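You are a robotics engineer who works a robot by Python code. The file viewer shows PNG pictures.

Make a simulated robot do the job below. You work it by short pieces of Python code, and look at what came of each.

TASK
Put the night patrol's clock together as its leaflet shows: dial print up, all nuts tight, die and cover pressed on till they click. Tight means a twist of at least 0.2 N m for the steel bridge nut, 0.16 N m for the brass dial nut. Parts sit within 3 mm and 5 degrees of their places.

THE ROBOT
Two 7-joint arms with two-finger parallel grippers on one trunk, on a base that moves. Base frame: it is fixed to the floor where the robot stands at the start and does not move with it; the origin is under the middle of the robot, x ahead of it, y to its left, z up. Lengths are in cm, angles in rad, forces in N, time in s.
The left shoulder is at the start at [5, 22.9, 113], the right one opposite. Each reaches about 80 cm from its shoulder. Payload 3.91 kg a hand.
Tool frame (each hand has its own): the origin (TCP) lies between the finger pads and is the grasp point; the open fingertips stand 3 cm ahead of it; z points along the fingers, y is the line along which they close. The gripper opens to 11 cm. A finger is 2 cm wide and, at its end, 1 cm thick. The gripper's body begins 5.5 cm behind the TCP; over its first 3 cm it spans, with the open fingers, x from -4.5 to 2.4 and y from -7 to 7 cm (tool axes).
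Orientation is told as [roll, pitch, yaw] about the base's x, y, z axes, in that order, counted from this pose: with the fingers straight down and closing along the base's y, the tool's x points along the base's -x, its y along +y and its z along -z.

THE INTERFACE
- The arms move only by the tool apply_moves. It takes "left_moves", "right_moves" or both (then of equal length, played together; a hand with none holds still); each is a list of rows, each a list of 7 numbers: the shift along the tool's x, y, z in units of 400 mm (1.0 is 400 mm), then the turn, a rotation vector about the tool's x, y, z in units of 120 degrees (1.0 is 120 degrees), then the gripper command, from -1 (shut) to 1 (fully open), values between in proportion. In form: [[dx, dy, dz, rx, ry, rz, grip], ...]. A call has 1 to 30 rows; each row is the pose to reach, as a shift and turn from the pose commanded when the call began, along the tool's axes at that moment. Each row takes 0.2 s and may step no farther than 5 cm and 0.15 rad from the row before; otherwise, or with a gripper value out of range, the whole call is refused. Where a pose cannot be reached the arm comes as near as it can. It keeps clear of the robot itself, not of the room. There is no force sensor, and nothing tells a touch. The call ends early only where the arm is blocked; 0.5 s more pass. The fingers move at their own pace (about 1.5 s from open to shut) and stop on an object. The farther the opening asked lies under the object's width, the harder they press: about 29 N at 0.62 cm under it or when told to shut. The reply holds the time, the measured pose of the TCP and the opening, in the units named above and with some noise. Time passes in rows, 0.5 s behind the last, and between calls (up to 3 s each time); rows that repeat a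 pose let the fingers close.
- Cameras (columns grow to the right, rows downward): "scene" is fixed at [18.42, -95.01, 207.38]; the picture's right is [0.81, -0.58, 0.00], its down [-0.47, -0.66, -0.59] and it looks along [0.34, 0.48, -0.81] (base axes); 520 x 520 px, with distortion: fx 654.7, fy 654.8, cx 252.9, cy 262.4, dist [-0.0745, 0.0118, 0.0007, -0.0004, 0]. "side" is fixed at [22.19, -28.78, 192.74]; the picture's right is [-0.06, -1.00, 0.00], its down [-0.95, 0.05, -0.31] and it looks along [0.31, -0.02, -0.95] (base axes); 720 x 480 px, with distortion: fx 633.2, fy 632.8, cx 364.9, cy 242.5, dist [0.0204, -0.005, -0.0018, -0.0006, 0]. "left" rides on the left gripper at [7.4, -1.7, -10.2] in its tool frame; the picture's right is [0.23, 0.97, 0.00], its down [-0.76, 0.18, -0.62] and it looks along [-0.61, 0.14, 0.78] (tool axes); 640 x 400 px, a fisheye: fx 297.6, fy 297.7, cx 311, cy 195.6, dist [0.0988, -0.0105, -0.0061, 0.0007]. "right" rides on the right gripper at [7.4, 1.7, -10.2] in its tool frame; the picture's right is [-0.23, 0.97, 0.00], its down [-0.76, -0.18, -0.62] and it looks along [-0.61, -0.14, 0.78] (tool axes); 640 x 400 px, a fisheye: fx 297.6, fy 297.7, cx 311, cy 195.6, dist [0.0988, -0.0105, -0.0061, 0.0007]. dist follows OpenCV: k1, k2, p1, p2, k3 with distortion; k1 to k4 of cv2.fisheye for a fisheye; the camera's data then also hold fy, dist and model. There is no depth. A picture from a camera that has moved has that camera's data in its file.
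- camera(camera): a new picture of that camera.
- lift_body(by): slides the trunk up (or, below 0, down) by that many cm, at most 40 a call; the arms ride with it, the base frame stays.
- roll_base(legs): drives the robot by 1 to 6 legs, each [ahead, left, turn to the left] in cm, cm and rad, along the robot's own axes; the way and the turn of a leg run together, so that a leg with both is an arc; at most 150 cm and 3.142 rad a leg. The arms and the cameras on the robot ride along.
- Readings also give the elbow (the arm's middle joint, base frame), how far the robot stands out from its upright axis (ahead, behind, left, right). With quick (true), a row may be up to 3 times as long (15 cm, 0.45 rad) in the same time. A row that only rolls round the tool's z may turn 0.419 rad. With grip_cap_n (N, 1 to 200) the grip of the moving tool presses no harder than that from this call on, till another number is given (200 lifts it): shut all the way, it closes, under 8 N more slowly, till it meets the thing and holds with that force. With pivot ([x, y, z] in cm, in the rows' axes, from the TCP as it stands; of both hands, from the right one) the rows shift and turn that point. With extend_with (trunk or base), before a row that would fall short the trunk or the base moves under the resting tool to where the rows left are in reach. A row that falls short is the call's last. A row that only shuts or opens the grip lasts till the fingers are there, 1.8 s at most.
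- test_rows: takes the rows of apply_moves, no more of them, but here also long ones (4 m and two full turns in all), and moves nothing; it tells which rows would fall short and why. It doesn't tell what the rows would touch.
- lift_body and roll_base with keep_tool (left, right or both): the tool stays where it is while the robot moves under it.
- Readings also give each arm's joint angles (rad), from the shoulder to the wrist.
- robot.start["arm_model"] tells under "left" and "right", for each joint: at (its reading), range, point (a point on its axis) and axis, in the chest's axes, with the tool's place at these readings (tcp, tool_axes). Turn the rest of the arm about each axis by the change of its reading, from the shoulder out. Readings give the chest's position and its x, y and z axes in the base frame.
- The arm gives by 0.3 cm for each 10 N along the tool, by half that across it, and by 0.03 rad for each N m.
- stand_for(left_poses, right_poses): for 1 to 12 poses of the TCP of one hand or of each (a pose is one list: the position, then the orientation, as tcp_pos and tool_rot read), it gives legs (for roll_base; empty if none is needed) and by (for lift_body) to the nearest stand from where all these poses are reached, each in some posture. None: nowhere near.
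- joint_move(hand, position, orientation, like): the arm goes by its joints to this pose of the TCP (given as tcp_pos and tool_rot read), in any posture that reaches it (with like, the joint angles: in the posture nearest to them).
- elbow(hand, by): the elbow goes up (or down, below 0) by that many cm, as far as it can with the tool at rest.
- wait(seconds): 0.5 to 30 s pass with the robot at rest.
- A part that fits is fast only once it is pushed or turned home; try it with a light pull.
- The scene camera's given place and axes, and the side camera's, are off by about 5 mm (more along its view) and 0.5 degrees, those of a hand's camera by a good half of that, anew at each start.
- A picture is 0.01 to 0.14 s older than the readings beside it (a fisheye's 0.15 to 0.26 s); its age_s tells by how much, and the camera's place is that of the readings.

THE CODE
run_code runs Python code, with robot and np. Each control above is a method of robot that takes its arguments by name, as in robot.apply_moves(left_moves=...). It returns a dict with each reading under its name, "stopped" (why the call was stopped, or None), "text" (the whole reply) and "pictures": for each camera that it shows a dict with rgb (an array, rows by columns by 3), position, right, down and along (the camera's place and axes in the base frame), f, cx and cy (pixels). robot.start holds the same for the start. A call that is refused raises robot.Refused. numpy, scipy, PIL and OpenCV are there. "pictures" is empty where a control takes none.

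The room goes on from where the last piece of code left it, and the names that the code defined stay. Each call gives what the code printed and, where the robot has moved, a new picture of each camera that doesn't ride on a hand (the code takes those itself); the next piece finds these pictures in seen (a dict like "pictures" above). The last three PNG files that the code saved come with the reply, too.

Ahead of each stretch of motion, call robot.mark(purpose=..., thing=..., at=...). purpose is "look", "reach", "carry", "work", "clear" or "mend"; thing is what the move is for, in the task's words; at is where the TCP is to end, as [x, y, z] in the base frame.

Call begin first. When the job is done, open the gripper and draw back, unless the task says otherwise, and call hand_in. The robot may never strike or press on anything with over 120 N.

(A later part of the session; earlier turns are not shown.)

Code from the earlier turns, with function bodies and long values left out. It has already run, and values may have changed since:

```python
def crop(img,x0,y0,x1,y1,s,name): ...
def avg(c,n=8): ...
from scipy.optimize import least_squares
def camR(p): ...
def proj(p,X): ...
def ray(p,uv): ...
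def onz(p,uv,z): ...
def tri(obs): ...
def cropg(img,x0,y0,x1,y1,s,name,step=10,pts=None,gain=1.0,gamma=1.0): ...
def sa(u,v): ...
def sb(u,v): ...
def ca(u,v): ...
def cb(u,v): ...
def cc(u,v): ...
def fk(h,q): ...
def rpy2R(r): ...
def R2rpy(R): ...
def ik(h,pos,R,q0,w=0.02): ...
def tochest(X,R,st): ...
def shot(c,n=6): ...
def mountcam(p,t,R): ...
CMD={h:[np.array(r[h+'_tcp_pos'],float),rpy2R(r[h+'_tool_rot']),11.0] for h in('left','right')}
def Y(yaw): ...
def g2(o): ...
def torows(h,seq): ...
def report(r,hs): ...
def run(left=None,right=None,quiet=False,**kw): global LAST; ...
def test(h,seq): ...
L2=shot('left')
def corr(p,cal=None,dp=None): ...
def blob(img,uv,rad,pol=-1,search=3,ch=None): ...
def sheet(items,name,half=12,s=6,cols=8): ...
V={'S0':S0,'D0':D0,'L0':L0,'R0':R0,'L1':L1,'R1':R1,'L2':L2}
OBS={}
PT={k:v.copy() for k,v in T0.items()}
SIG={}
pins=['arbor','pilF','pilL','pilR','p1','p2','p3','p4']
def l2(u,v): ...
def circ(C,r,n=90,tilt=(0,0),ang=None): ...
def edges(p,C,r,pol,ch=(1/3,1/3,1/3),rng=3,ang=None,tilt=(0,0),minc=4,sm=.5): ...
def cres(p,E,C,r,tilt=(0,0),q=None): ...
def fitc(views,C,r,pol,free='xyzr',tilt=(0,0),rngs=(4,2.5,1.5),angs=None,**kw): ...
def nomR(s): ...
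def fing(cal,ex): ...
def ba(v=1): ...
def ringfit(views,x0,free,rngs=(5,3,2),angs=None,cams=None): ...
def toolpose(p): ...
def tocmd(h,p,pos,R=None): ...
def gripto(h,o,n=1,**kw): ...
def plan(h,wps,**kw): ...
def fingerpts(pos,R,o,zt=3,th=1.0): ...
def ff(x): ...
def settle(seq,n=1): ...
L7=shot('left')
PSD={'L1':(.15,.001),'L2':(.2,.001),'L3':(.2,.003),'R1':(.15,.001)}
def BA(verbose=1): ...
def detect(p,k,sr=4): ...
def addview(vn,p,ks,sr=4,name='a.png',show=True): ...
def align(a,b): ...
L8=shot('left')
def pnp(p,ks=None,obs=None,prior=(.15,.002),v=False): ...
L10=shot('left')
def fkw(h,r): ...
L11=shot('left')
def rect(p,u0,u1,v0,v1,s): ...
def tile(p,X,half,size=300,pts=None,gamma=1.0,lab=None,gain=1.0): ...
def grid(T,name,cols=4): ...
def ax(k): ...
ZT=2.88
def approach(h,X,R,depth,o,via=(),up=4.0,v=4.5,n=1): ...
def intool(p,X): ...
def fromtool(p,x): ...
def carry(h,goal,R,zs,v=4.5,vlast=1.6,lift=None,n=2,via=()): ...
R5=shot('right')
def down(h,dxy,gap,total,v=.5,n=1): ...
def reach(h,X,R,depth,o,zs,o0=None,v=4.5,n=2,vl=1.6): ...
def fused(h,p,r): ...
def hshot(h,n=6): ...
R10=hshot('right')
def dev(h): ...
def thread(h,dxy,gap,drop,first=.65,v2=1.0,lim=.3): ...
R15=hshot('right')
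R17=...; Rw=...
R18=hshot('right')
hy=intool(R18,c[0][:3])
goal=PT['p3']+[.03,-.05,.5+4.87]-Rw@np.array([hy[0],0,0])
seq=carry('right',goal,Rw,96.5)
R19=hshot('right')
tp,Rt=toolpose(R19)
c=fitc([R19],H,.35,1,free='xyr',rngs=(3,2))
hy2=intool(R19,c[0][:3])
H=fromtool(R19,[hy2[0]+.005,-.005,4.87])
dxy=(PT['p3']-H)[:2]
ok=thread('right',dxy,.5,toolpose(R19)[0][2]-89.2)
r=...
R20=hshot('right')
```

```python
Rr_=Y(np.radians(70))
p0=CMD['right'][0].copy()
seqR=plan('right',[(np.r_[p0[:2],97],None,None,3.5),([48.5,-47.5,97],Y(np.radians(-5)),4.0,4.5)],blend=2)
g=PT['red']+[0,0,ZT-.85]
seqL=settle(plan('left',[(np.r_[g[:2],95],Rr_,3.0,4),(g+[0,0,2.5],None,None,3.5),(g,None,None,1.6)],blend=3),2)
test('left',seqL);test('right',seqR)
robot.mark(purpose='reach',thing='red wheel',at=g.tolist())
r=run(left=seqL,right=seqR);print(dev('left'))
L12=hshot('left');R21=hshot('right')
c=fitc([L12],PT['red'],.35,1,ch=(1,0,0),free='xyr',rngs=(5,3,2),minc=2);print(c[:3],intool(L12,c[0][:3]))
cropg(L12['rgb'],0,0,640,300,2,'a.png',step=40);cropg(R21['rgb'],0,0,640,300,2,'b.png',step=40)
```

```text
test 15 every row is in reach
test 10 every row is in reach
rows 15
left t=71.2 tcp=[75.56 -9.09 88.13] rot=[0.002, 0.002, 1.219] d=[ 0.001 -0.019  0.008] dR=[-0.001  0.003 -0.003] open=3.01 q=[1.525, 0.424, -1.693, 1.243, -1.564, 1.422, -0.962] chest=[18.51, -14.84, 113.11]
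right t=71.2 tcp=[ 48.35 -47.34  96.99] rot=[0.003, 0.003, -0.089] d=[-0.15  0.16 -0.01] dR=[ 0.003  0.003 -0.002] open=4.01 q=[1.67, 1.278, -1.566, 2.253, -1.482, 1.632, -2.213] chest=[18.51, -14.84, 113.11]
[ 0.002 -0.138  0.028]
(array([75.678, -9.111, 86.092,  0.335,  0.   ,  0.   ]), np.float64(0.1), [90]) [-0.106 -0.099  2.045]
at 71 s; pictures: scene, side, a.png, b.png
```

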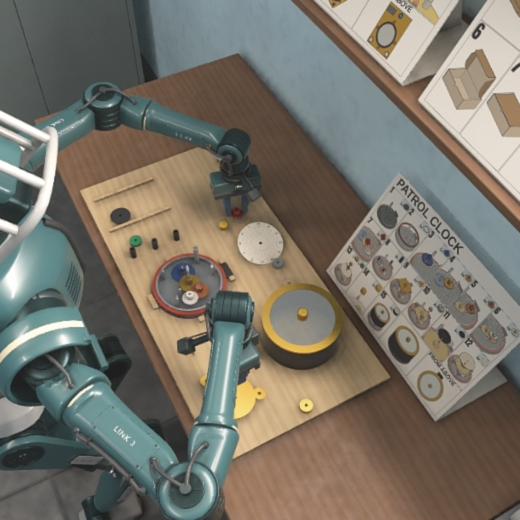

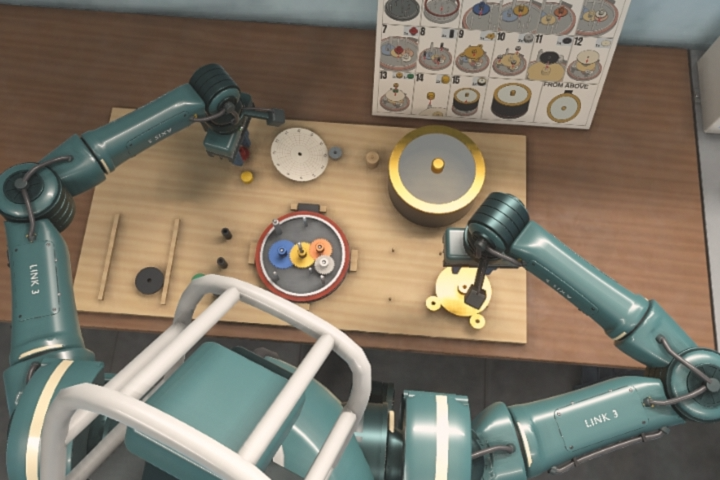

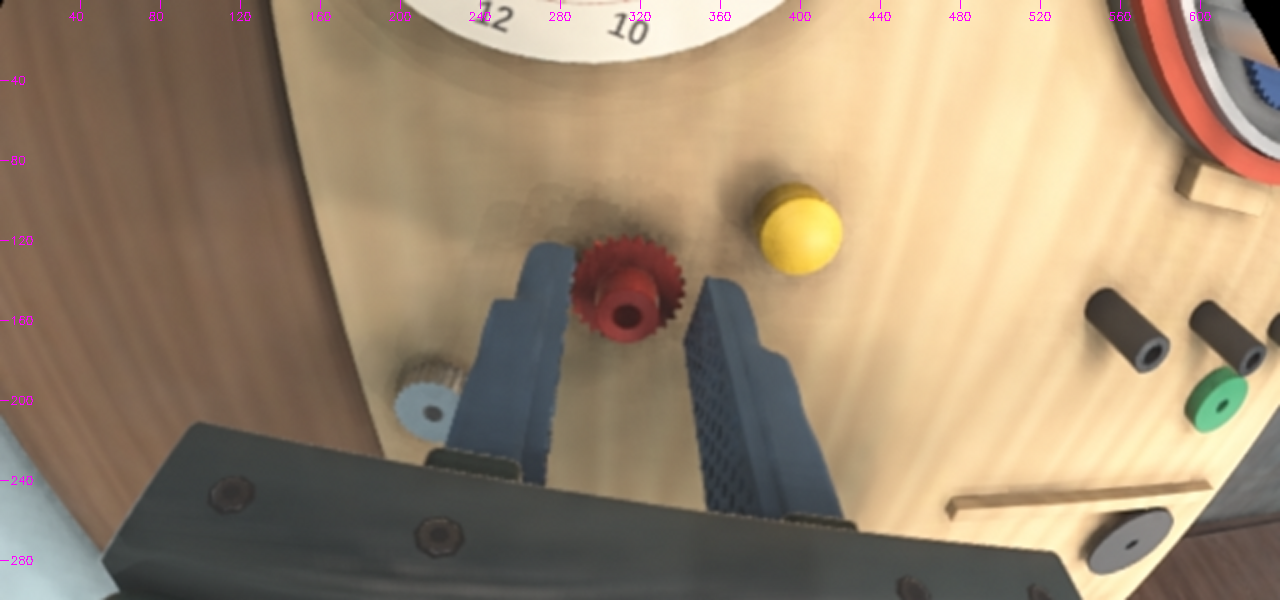

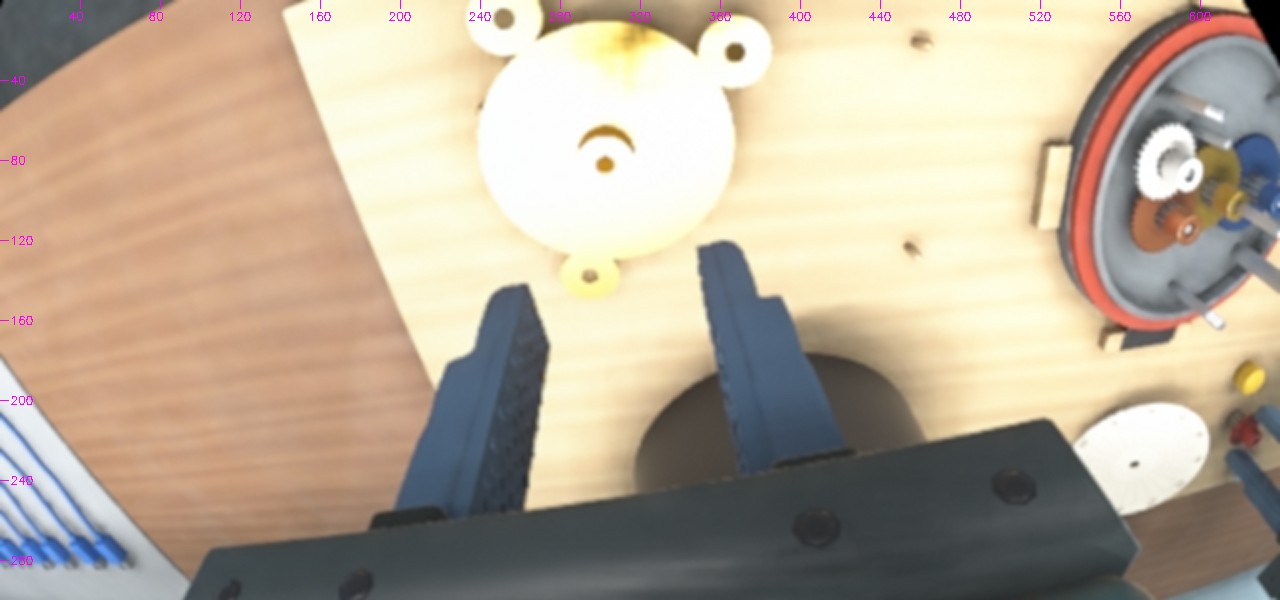

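```python
TOPR={'p1':.2,'p2':.2,'p3':.2,'p4':.2,'arbor':.225,'pilF':.225,'pilL':.225,'pilR':.225,'post':.17}
def topfit(p,k,X=None):
    X=PT[k] if X is None else X
    try: x,e,n,E=fitc([p],X,TOPR[k],-1,free='xyr',rngs=(2.5,1.5),minc=3,sm=0)
    except Exception as ex: return None,9,0
    return proj(corr(p),x[:3])[0],e,x[3]
def ptri(k,vs): return tri([(corr(V[v]),OBS[v,k]) for v in vs])
it=[]
for (vn,k),c0 in list(OBS.items()):
    if k in('arbor','pilF','pilL','pilR','post') and V[vn]['cam'] in('left','right'):
        c,e,rr_=topfit(V[vn],k);it.append((f'{vn} {k} {rr_:.2f}',V[vn]['rgb'],c,c0))
for vn,k in(('R19','arbor'),('R19','post'),('R15','arbor'),('R15','pilR'),('R10','pilR'),('R10','pilF'),('L9','pilR'),('L2','pilF')):
    c,e,rr_=topfit(V[vn],k);it.append((f'+{vn} {k} {rr_:.2f}',V[vn]['rgb'],c,proj(corr(V[vn]),PT[k])[0]))
sheet(it,'a.png',half=9,s=9)
```

```text
at 71 s; pictures: a.png
```

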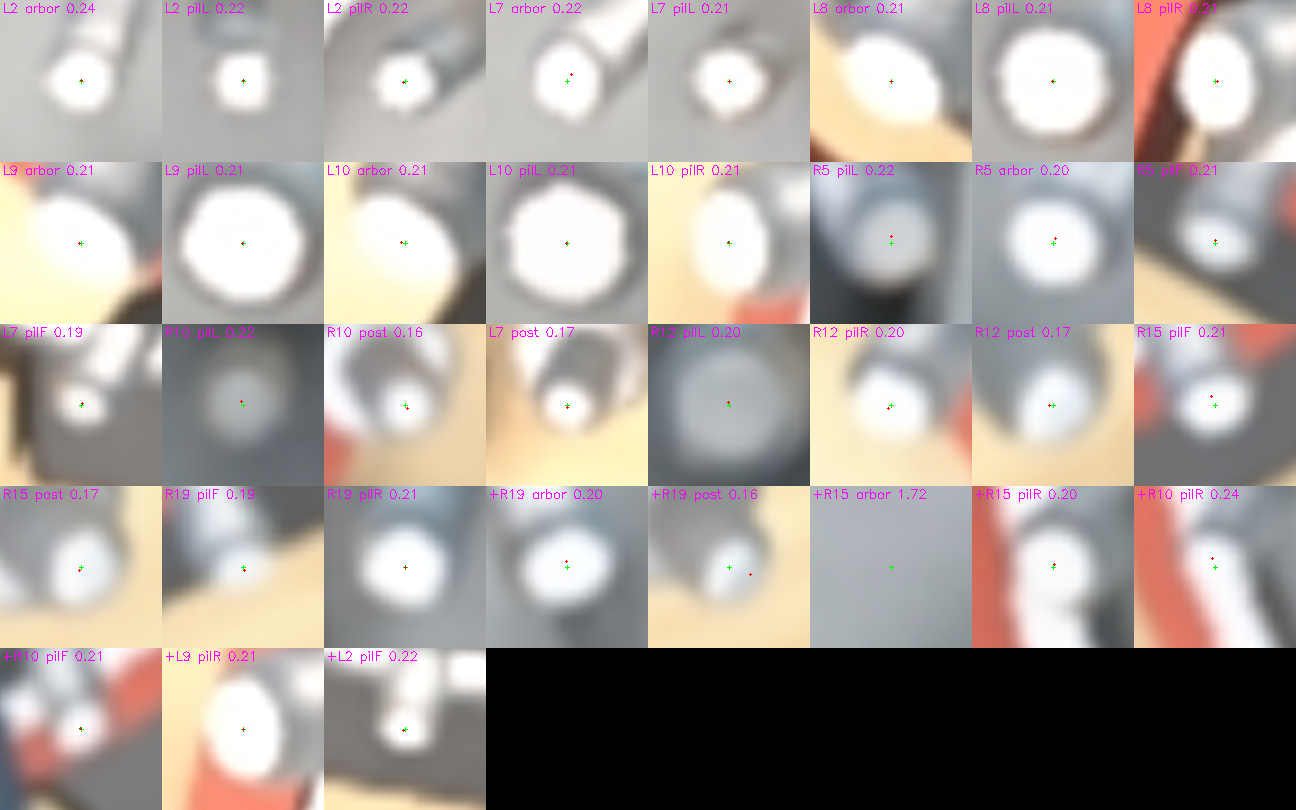

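```python
for lab,img,c,c0 in it:
    vn,k=lab.lstrip('+').split()[:2]
    if k=='post': OBS.pop((vn,k),None);continue
    if (vn,k) in(('R15','arbor'),('R10','pilR'),('R15','pilR')): continue
    OBS[vn,k]=c;SIG[vn,k]=.3
TOPR.update(arbor=.21,pilF=.21,pilL=.21,pilR=.21)
def addv(vn,p,ks,sr=3,name=None,sd=.05):
    V[vn]=p;PSD[vn]=(sd,.001);it=[]
    for k in ks:
        c,uv=detect(p,k,sr)
        if c is None: continue
        if k in TOPR:
            c2,e,rr_=topfit(p,k,onz(corr(p),c,PT[k][2]) if np.hypot(*(c-uv))<4 else None)
            if c2 is None or abs(rr_-TOPR[k])>.05: print('drop',k);continue
            c=c2
        if np.hypot(*(c-uv))>sr+3: print('drop',k);continue
        OBS[vn,k]=c;it.append((vn+' '+k,p['rgb'],c,uv))
    if name: sheet(it,name,cols=min(10,len(it)))
addv('L12',L12,['red','nut2','sp1','sp2','green','black']);addv('R21',R21,['bridge','brA','brB','brC','dial'])
OBS.pop(('R17','white'))
BA(1)
for k in pins: print(k,PT[k])
r=gripto('left',0.0);assert r['left_opening']>1.1
L13=hshot('left')
c=fitc([L13],fromtool(L13,[-.1,0,2.04]),.35,1,ch=(1,0,0),free='xyr',rngs=(4,3,2),minc=1.5);hy=intool(L13,c[0][:3]);print(c[:3],hy,intool(L12,PT['red']))
goal=PT['p4']+[0,0,.5+4.89]-Rr_@np.array([hy[0],0,0])
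seq=carry('left',goal,Rr_,99.5);test('left',seq)
robot.mark(purpose='carry',thing='red wheel',at=[goal[0],goal[1],89.2])
r=run(left=seq);print(dev('left'))
L14=hshot('left')
cropg(L14['rgb'],0,0,640,300,2,'b.png',step=40)
```

```text
scene [-0.144  0.043  0.299] [ 5.745 -2.517  2.737] sd [0.279 0.298 0.218] [1.972 1.861 1.368]
side [-0.222  0.186  0.157] [ 1.049 -4.774 -2.78 ] sd [0.265 0.267 0.173] [2.326 2.28  0.943]
left [-0.218  0.105  0.526] [ 2.52   0.046 -1.107] sd [0.018 0.095 0.123] [1.165 0.971 0.877]
right [0.04  0.129 0.257] [ 0.371 -2.981 -0.37 ] sd [0.02  0.096 0.122] [1.064 0.806 0.88 ]
D0 rms 0.1  []
L0 rms 0.1 [-0.021  0.049 -0.007] []
L1 rms 0.12 [ 0.224 -0.277 -0.065] []
L10 rms 0.13 [-0.034 -0.016 -0.045] []
L11 rms 0.13 [ 0.139 -0.072  0.076] []
L12 rms 0.08 [-0.041  0.016 -0.008] []
L2 rms 0.15 [-0.049 -0.122  0.14 ] []
L3 rms 0.01 [0.074 0.019 0.034] []
L7 rms 0.18 [ 0.097  0.031 -0.014] []
L8 rms 0.13 [ 0.018 -0.066  0.075] []
L9 rms 0.09 [ 0.108 -0.076  0.158] []
R0 rms 0.24 [-0.008  0.039  0.015] []
R1 rms 0.16 [-0.035 -0.062  0.015] []
R10 rms 0.18 [-0.077  0.043 -0.025] []
R12 rms 0.07 [-0.04   0.003  0.002] []
R15 rms 0.07 [-0.041  0.012 -0.004] []
R17 rms 0.05 [0.005 0.027 0.022] []
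R19 rms 0.17 [ 0.003  0.027 -0.04 ] []
R2 rms 0.11 [-0.008 -0.011 -0.093] []
R21 rms 0.15 [ 0.017 -0.036 -0.005] []
R5 rms 0.17 [ 0.017 -0.042  0.028] []
R8 rms 0.03 [ 0.026  0.    -0.   ] []
S0 rms 0.09  []
finger [0.94  0.092 2.856] [0.01  0.014 0.151] cost 66.81157599784783
arbor [ 55.167 -19.855  91.621]
pilF [ 60.932 -20.645  88.427]
pilL [ 51.253 -15.278  88.42 ]
pilR [ 50.057 -23.308  88.421]
p1 [ 55.645 -16.386  86.909]
p2 [ 55.852 -23.018  86.921]
p3 [ 53.    -23.631  86.917]
p4 [ 52.004 -21.199  86.915]
rows 1
left t=72.0 tcp=[75.56 -9.08 88.14] rot=[0.002, 0.002, 1.219] d=[ 0.001 -0.009  0.018] dR=[-0.001  0.003 -0.003] open=1.4 q=[1.525, 0.424, -1.693, 1.243, -1.564, 1.422, -0.962] chest=[18.51, -14.84, 113.11]
(array([75.566, -9.04 , 86.101,  0.338,  0.   ,  0.   ]), np.float64(0.11), [68]) [-0.131  0.028  2.04 ] [-0.097 -0.088  2.025]
test 18 every row is in reach
rows 18
left t=75.7 tcp=[ 52.02 -21.48  92.2 ] rot=[0.002, 0.002, 1.219] d=[ 0.061 -0.159 -0.105] dR=[-0.001  0.003 -0.003] open=1.4 q=[1.649, 0.225, -1.7, 1.92, -1.536, 1.436, -0.096] chest=[18.48, -14.73, 112.86]
[ 0.01  -0.106 -0.138]
at 76 s; pictures: scene, side, b.png
```

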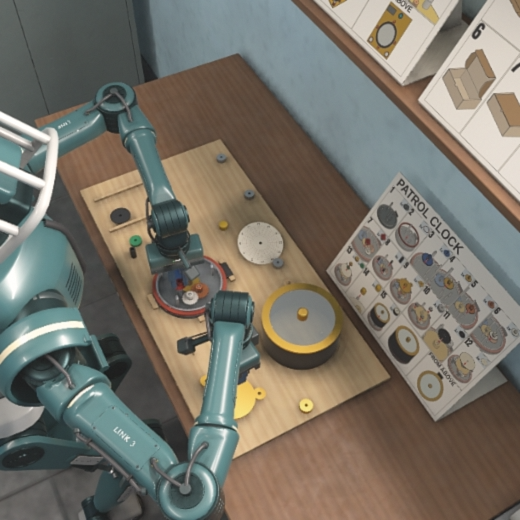

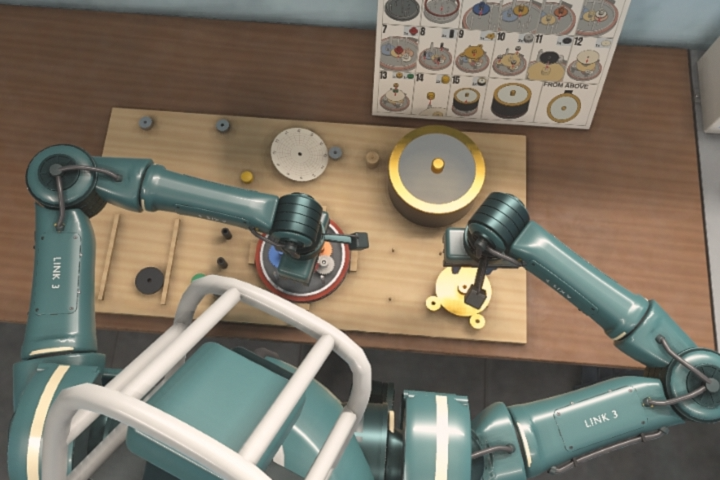

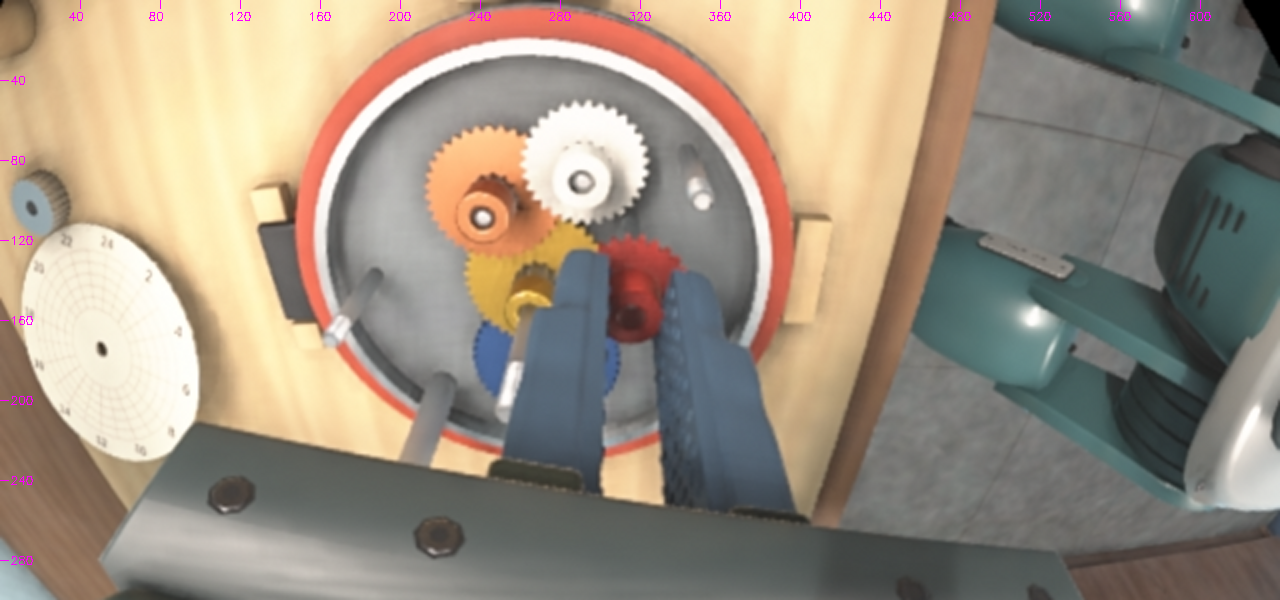

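```python
vs=[L2,L7,L8,L10,R5,R10,R15,R19]
RO=fitc(vs,[55.16,-19.86,85.18],7.5,-1,ch=(0,.5,.5),rngs=(3,2,1.5));RI=fitc(vs,[55.16,-19.86,85.18],7.05,1,ch=(0,.5,.5),rngs=(3,2,1.5));print(RO[:3],RI[:3]);RO=RO[0];RI=RI[0]
def pnp(p,prior=(.06,.001),rim=True,circles=()):
    vn=[k for k,x in V.items() if x is p]
    obs={k:c for (a,k),c in OBS.items() if a in vn and c is not None}
    X=np.array([PT[k] for k in obs]).reshape(-1,3);U=np.array(list(obs.values())).reshape(-1,2)
    cs=([(RO,-1,(0,.5,.5)),(RI,1,(0,.5,.5))] if rim else [])+list(circles)
    for rng in((3,1.5) if cs else (0,)):
        E=[(c,edges(p,c[:3],c[3],pol,ch=ch,rng=rng,minc=12)) for c,pol,ch in cs]
        def f(d):
            q=corr(p,dp=d);e=((proj(q,X)-U)/.3).ravel() if len(X) else np.zeros(0);o=[np.sign(e)*np.sqrt(4*np.log1p(e**2/4))]
            for c,ee in E:
                if len(ee): e=cres(p,ee,c[:3],c[3],q=q)/.3;o.append(.35*np.sign(e)*np.sqrt(4*np.log1p(e**2/4)))
            return np.r_[np.concatenate(o),d/np.repeat(prior,3)]
        s=least_squares(f,p.get('dp',np.zeros(6)),x_scale=[.1]*3+[.001]*3);p['dp']=s.x
    e=proj(corr(p),X)-U if len(X) else np.zeros((1,2))
    print('pnp dp',s.x[:3],s.x[3:]*1e3,'rms',np.sqrt((e**2).mean()).round(2),[(k,x.round(1).tolist()) for k,x in zip(obs,e) if np.hypot(*x)>.7],[(len(ee),np.median(abs(cres(p,ee,c[:3],c[3]))).round(2)) for c,ee in E if len(ee)])
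addv('L14',L14,['p2','p3','pilR','pilF','nut3','dial'],name='a.png');pnp(L14)
tp,Rt=toolpose(L14);print(tp,R2rpy(Rt),CMD['left'][0])
H=fromtool(L14,[hy[0],0,2.03]);c=fitc([L14],H,.35,1,ch=(1,0,0),free='xyr',rngs=(3,2),minc=1.5);hy2=intool(L14,c[0][:3]);print(c[:3],hy2)
w=fitc([L14],fromtool(L14,[hy[0],0,3.25]),1.42,-1,ch=(1,-1.3,0),free='xyr',rngs=(3,2));print(w[:3],intool(L14,w[0][:3]))
w=fitc([L12],np.r_[PT['red'][:2],PT['red'][2]-1.22],1.42,-1,ch=(1,-1.3,0),free='xyr',rngs=(3,2));print('standing',w[:3],intool(L12,w[0][:3]),intool(L12,fitc([L12],PT['red'],.35,1,ch=(1,0,0),free='xyr',rngs=(3,2),minc=2)[0][:3]))
print('bottom',fromtool(L14,[hy2[0],hy2[1],4.88]),'pin',PT['p4'])
```

```text
(array([ 55.183, -19.869,  85.132,   7.533,   0.   ,   0.   ]), np.float64(0.19), [79, 52, 36, 46, 55, 61, 50, 56]) (array([ 55.157, -19.841,  85.17 ,   7.063,   0.   ,   0.   ]), np.float64(0.1), [80, 55, 57, 48, 51, 61, 49, 59])
pnp dp [ 0.029 -0.034  0.059] [-0.381 -0.305 -0.341] rms 0.18 [] [(68, np.float64(0.29)), (66, np.float64(0.4))]
[ 51.987 -21.428  92.239] [-0.002  0.003  1.222] [ 51.959 -21.321  92.305]
(array([ 51.961, -21.307,  90.209,   0.307,   0.   ,   0.   ]), np.float64(0.31), [89]) [-0.11  0.07  2.03]
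(array([ 52.   , -21.3  ,  88.989,   1.503,   0.   ,   0.   ]), np.float64(0.51), [41]) [-0.134  0.037  3.25 ]
standing (array([75.615, -9.093, 84.884,  1.433,  0.   ,  0.   ]), np.float64(0.73), [85]) [-0.104 -0.083  3.245] [-0.109 -0.098  2.025]
bottom [ 51.963 -21.316  87.359] pin [ 52.004 -21.199  86.915]
at 76 s; pictures: a.png
```

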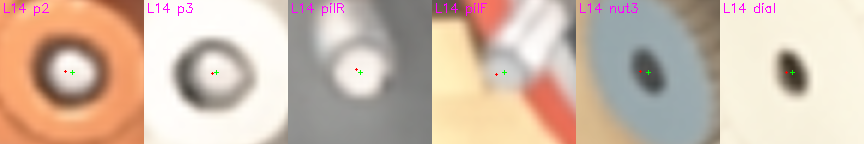

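```python
dxy=(PT['p4']-fromtool(L14,[-.115,.025,4.88]))[:2];print(dxy)
ok=thread('left',dxy,.44,92.239-89.2)
if ok:
    robot.mark(purpose='clear',thing='red wheel',at=[52,-21.2,98])
    r=gripto('left',2.2);print(dev('left'))
L15=hshot('left');cropg(L15['rgb'],80,0,520,260,3,'a.png',step=40,gamma=.8)
```

```text
[-0.002  0.128]
dev [ 0.01  -0.106 -0.138] [ 0.02  -0.005 -0.034]
rows 5
left t=77.9 tcp=[ 51.9  -21.25  89.19] rot=[0.002, 0.003, 1.219] d=[-0.057 -0.056 -0.076] dR=[-0.002  0.003 -0.003] open=1.4 q=[1.6, 0.225, -1.749, 1.915, -1.6, 1.396, -0.093] chest=[18.48, -14.73, 112.86]
dev [ 0.001 -0.007 -0.046]
rows 1
left t=78.5 tcp=[ 51.9  -21.24  89.18] rot=[0.002, 0.003, 1.219] d=[-0.057 -0.046 -0.086] dR=[-0.002  0.003 -0.003] open=2.16 q=[1.6, 0.225, -1.749, 1.915, -1.602, 1.396, -0.093] chest=[18.48, -14.73, 112.86]
[ 0.026 -0.011 -0.049]
at 79 s; pictures: scene, side, a.png
```

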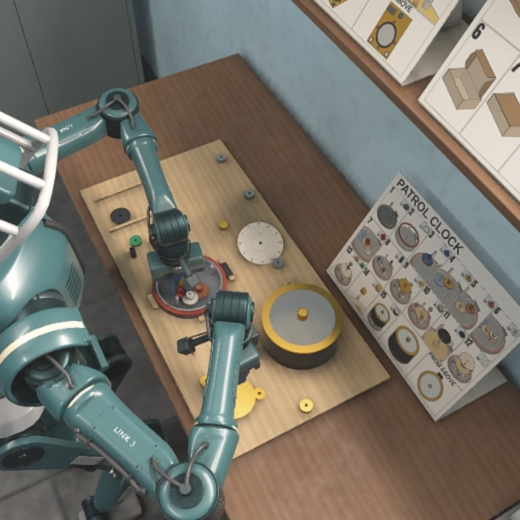

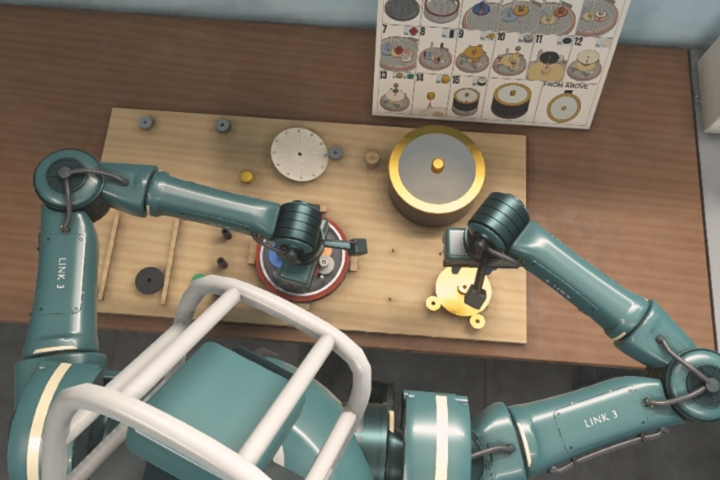

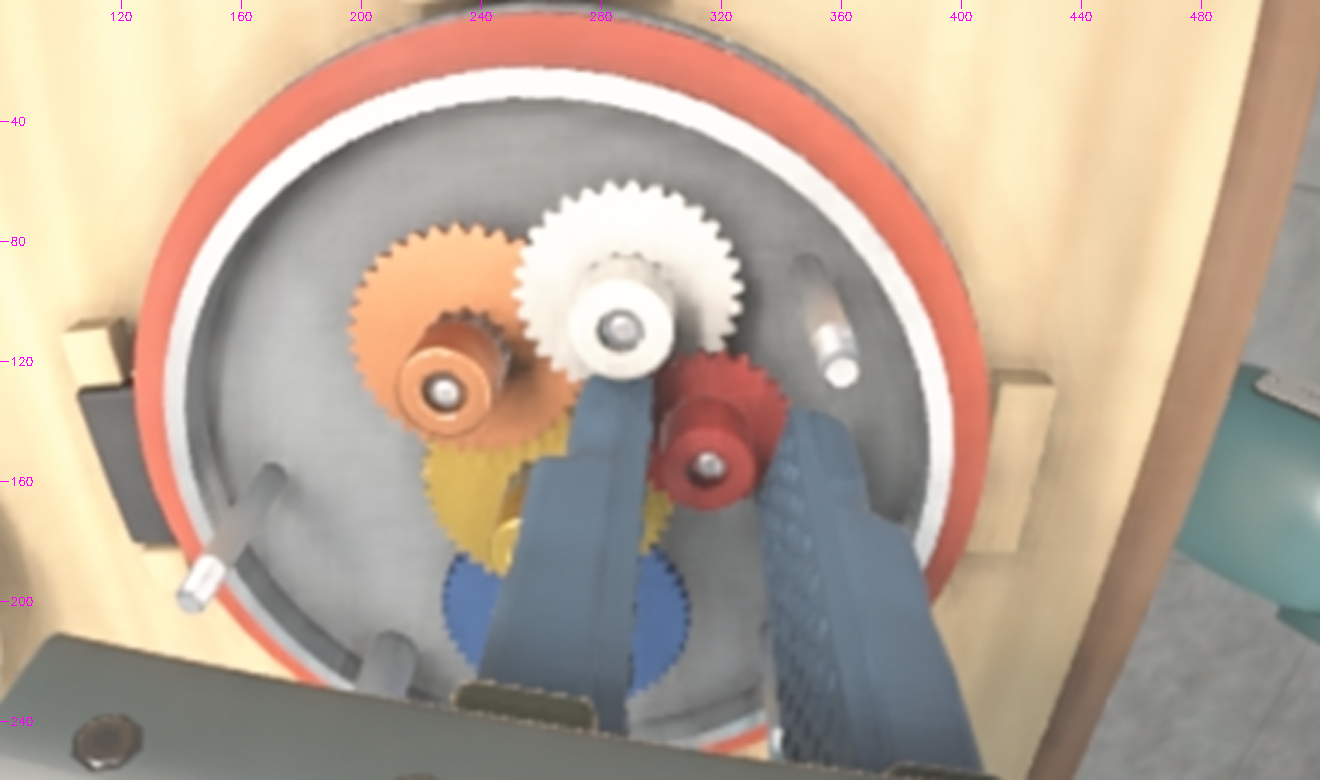

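```python
print('spacer',fitc([L8,L10,L7,R5],PT['sp2'],.6,-1,ch=(-1,0,0),free='r',rngs=(3,2),angs=[np.arange(-50,70,5)]*4)[:3],fitc([L11,L12],PT['sp1'],.36,1,free='r',rngs=(2,1.5))[:3])
Rs=Y(np.radians(20))
g,seq=reach('left',PT['sp3'],Rs,.9,3.0,97.5);test('left',seq)
robot.mark(purpose='reach',thing='black spacer',at=g.tolist())
r=run(left=seq);print(dev('left'))
L16=hshot('left')
c=fitc([L16],PT['sp3'],.36,1,free='xyr',rngs=(5,3,2),minc=1);print(c[:3],intool(L16,c[0][:3]))
cropg(L16['rgb'],0,0,640,300,2,'a.png',step=40)
grid([tile(L16,PT['sp3']-[0,0,1.4],2,600,pts=np.vstack([circ(c[0][:3],c[0][3],24),circ(c[0][:3]-[0,0,2.9],.6,24)]),gamma=.6)],'b.png',1)
```

```text
spacer (array([54.584, -5.658, 86.142,  0.664,  0.   ,  0.   ]), np.float64(0.1), [24, 24, 24, 24]) (array([60.028, -6.394, 86.133,  0.36 ,  0.   ,  0.   ]), np.float64(0.22), [90, 90])
test 16 every row is in reach
rows 16
left t=81.8 tcp=[48.94 -4.94 88.26] rot=[0.003, -0.003, 0.347] d=[-0.175 -0.02   0.138] dR=[ 0.004 -0.002 -0.002] open=2.99 q=[1.513, 0.796, -1.759, 2.389, -1.768, 1.447, -1.044] chest=[18.41, -14.93, 113.16]
[-0.179 -0.139  0.161]
(array([49.127, -4.963, 86.142,  0.363,  0.   ,  0.   ]), np.float64(0.2), [90]) [-0.165 -0.007  2.077]
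at 82 s; pictures: scene, side, a.png, b.png
```

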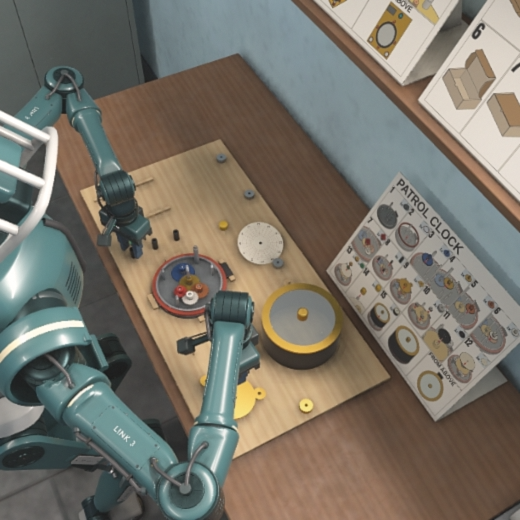

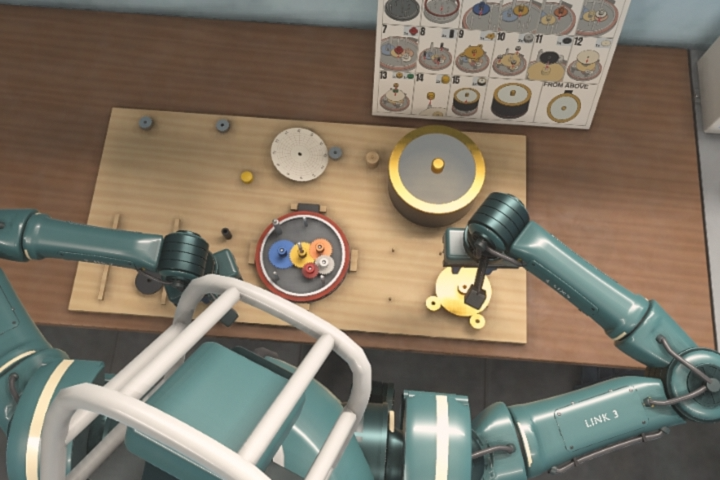

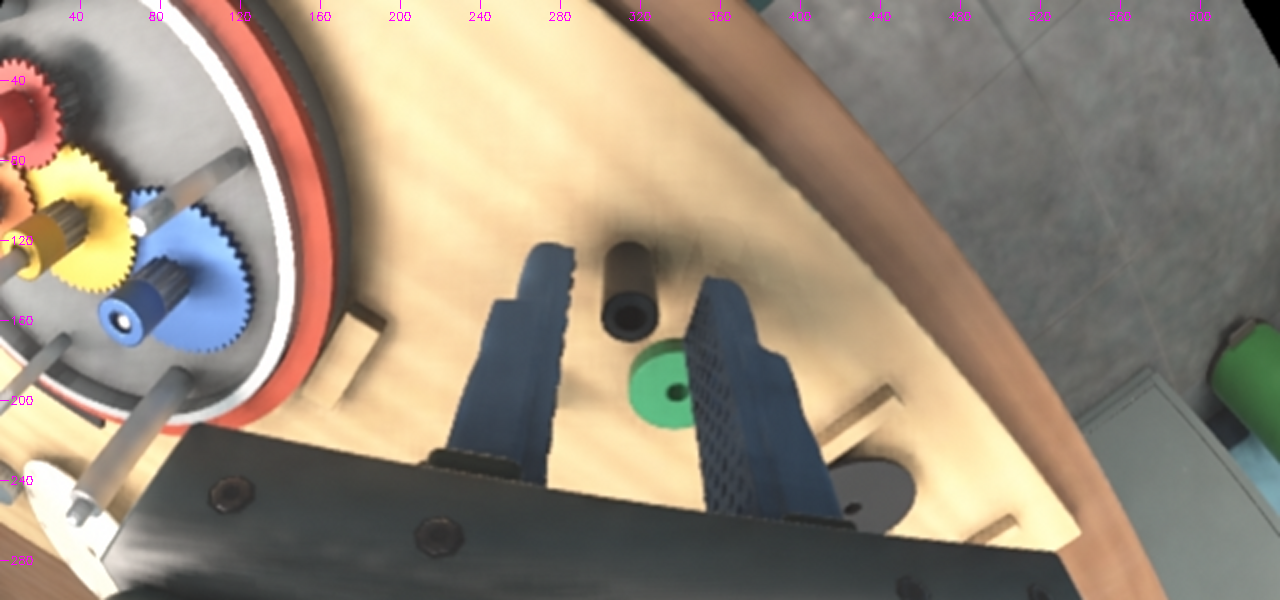

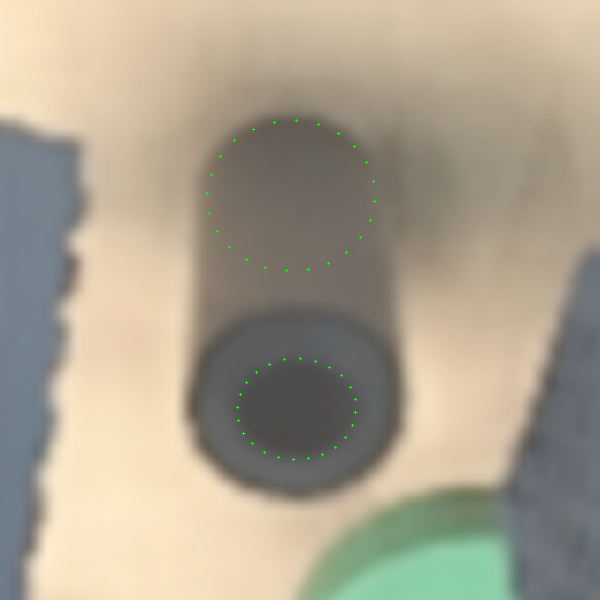

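```python
def arc(p,C,r,pol,ch=(1/3,1/3,1/3),near=True,span=85,free='xy',**kw):
    d=corr(p)['position']-C;a=np.degrees(np.arctan2(d[1],d[0]))+(0 if near else 180)
    return fitc([p],C,r,pol,ch=ch,free=free,angs=[np.arange(a-span,a+span+1,3)],**{'rngs':(3,2,1.5),**kw})
def spacer_state(p,x0):
    t=arc(p,fromtool(p,x0),.66,1,near=False,span=55,minc=3);b=arc(p,fromtool(p,np.array(x0)+[0,0,2.87]),.66,1,minc=3)
    print('top',intool(p,t[0][:3]),t[1:3],'bottom',intool(p,b[0][:3]),b[1:3]);return intool(p,t[0][:3]),intool(p,b[0][:3])
hy=intool(L16,c[0][:3]);s0=spacer_state(L16,hy)
r=gripto('left',0.0);assert r['left_opening']>1.0
L17=hshot('left');s1=spacer_state(L17,hy)
goal=PT['pilR']+[0,0,.5+hy[2]+2.87]-Rs@np.array([hy[0],.025,0])
seq=carry('left',goal,Rs,97.5);test('left',seq)
robot.mark(purpose='carry',thing='black spacer',at=[goal[0],goal[1],89.3])
r=run(left=seq);print(dev('left'))
L18=hshot('left');s2=spacer_state(L18,hy)
cropg(L18['rgb'],0,0,640,300,2,'b.png',step=40)
```

```text
top [-0.181 -0.007  2.077] (np.float64(0.1), [37]) bottom [-0.151 -0.028  4.947] (np.float64(0.11), [53])
rows 1
left t=82.6 tcp=[48.96 -4.93 88.27] rot=[0.003, -0.003, 0.347] d=[-0.155 -0.01   0.148] dR=[ 0.004 -0.002 -0.002] open=1.23 q=[1.513, 0.796, -1.759, 2.389, -1.768, 1.447, -1.045] chest=[18.42, -14.93, 113.16]
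top [-0.221  0.025  2.078] (np.float64(0.12), [35]) bottom [-0.189 -0.01   4.947] (np.float64(0.1), [52])
test 14 every row is in reach
rows 14
left t=85.5 tcp=[ 49.72 -23.48  93.78] rot=[0.003, -0.003, 0.347] d=[-0.19  -0.092 -0.088] dR=[ 0.004 -0.002 -0.002] open=1.23 q=[1.656, 0.145, -1.646, 1.911, -1.51, 1.487, -0.894] chest=[18.54, -14.92, 112.79]
[-0.13  -0.177 -0.086]
top [-0.226  0.02   2.077] (np.float64(0.09), [36]) bottom [-0.217  0.032  4.947] (np.float64(0.11), [47])
at 86 s; pictures: scene, side, b.png
```

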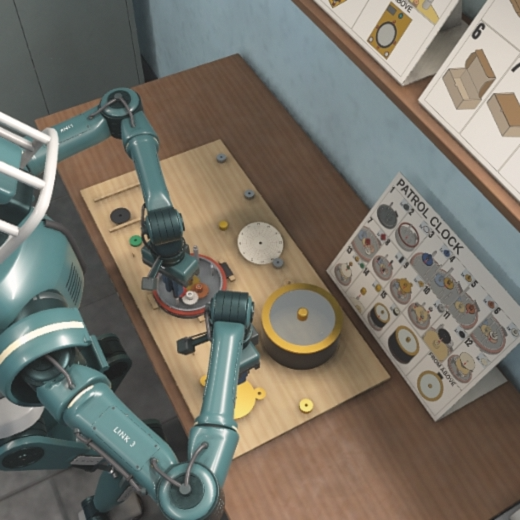

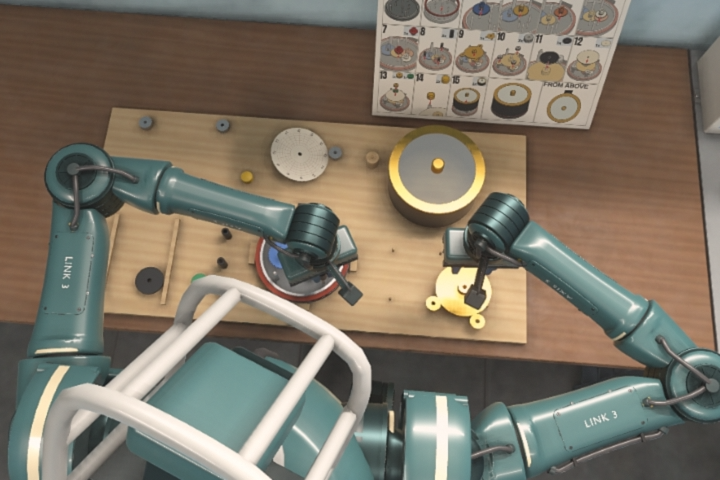

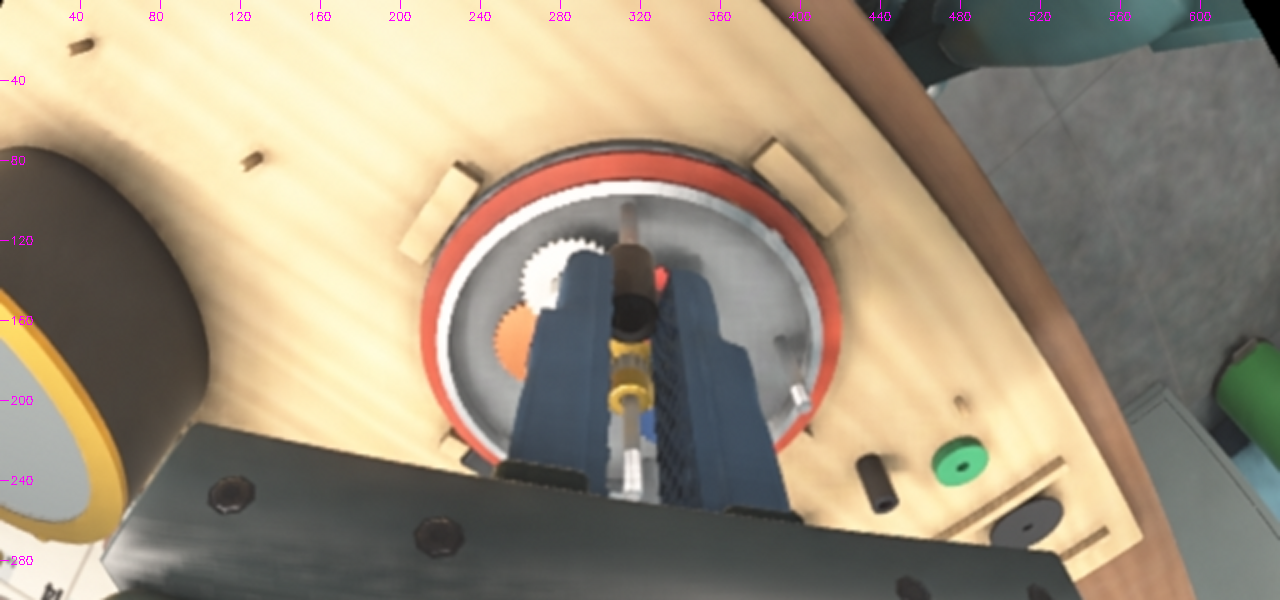

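```python
addv('L18',L18,['pilL','sp2','green','black'],name='a.png');pnp(L18)
tp,Rt=toolpose(L18);print(tp,R2rpy(Rt),CMD['left'][0])
bt=np.array([-.215,.028,4.947]);B=fromtool(L18,bt);print(B,PT['pilR'],PT['pilR']-B)
def shaft(p,X,r,z0,z1,n=8):
    d=corr(p)['position']-X;t=np.array([-d[1],d[0],0]);t/=np.linalg.norm(t)
    return np.array([np.r_[X[:2],z]+s*r*t for z in np.linspace(z0,z1,n) for s in(-1,1)])
grid([tile(L18,PT['pilR'],3,700,pts=np.vstack([shaft(L18,PT['pilR'],.29,84.3,88.4),circ(np.r_[PT['pilR'][:2],84.3],.29,12),circ(B,.66,20),circ(RO[:3],RO[3],200),circ(RI[:3],RI[3],200)]),gamma=.9)],'b.png',1)
```

```text
pnp dp [-0.057 -0.016 -0.04 ] [0.626 0.362 0.08 ] rms 0.24 [] [(65, np.float64(0.2)), (57, np.float64(0.23))]
[ 49.738 -23.52   93.782] [0.004 0.    0.349] [ 49.91  -23.388  93.868]
[ 49.922 -23.403  88.835] [ 50.057 -23.308  88.421] [ 0.135  0.095 -0.414]
at 86 s; pictures: a.png, b.png
```

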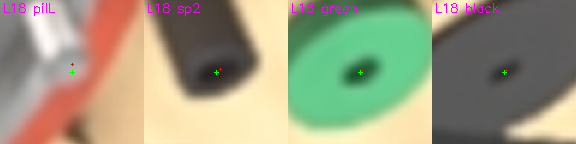

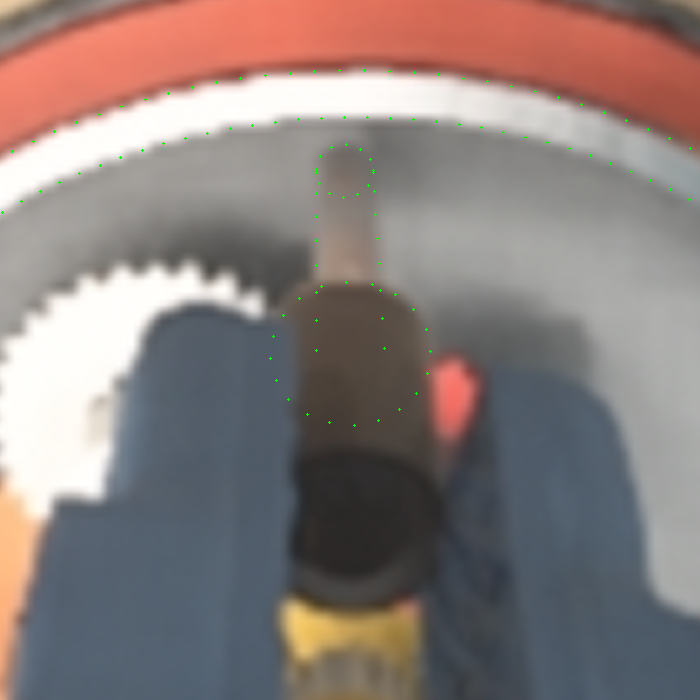

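```python
OBS.pop(('L18','pilL'))
ok=thread('left',[.135,.095],.41,4.47,v2=1.3)
if ok:
    robot.mark(purpose='clear',thing='black spacer',at=[50,-23.3,97])
    r=gripto('left',2.2);print(dev('left'))
    L19=hshot('left');cropg(L19['rgb'],120,0,560,260,3,'a.png',step=40,gamma=.8)
    g,seq=reach('left',PT['sp2'],Rs,.9,3.0,97.5)
    robot.mark(purpose='reach',thing='second black spacer',at=g.tolist())
    r=run(left=seq);print(dev('left'))
    L20=hshot('left')
    c=fitc([L20],PT['sp2'],.36,1,free='xyr',rngs=(5,3,2),minc=1);hy=intool(L20,c[0][:3]);print(c[:3],hy);s0=spacer_state(L20,hy)
    cropg(L20['rgb'],0,0,640,300,2,'b.png',step=40)
```

```text
dev [-0.13  -0.177 -0.086] [-0.085 -0.188 -0.012]
rows 6
left t=87.9 tcp=[ 49.87 -23.37  89.46] rot=[0.002, 0.001, 0.348] d=[-0.175 -0.077  0.062] dR=[ 0.002  0.002 -0.001] open=1.22 q=[1.581, 0.143, -1.724, 1.897, -1.606, 1.424, -0.899] chest=[18.51, -14.92, 112.78]
dev [-0.068 -0.182 -0.022]
rows 1
left t=88.5 tcp=[ 50.28 -23.31  89.39] rot=[0.002, 0.001, 0.348] d=[ 0.235 -0.017 -0.008] dR=[ 0.002  0.002 -0.001] open=2.22 q=[1.581, 0.145, -1.724, 1.895, -1.606, 1.424, -0.904] chest=[18.55, -14.92, 112.78]
[ 0.164 -0.14  -0.053]
rows 14
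left t=91.5 tcp=[54.55 -5.69 88.22] rot=[0.001, 0.001, 0.348] d=[-0.034 -0.032  0.098] dR=[ 0.001  0.001 -0.001] open=3.03 q=[1.508, 0.773, -1.721, 2.194, -1.721, 1.44, -1.22] chest=[18.57, -14.76, 113.14]
[ 0.051 -0.048  0.058]
(array([54.674, -5.575, 86.142,  0.366,  0.   ,  0.   ]), np.float64(0.1), [90]) [-0.124  0.111  2.031]
top [-0.127  0.118  2.031] (np.float64(0.01), [37]) bottom [-0.103  0.102  4.901] (np.float64(0.1), [57])
at 92 s; pictures: scene, side, a.png, b.png
```

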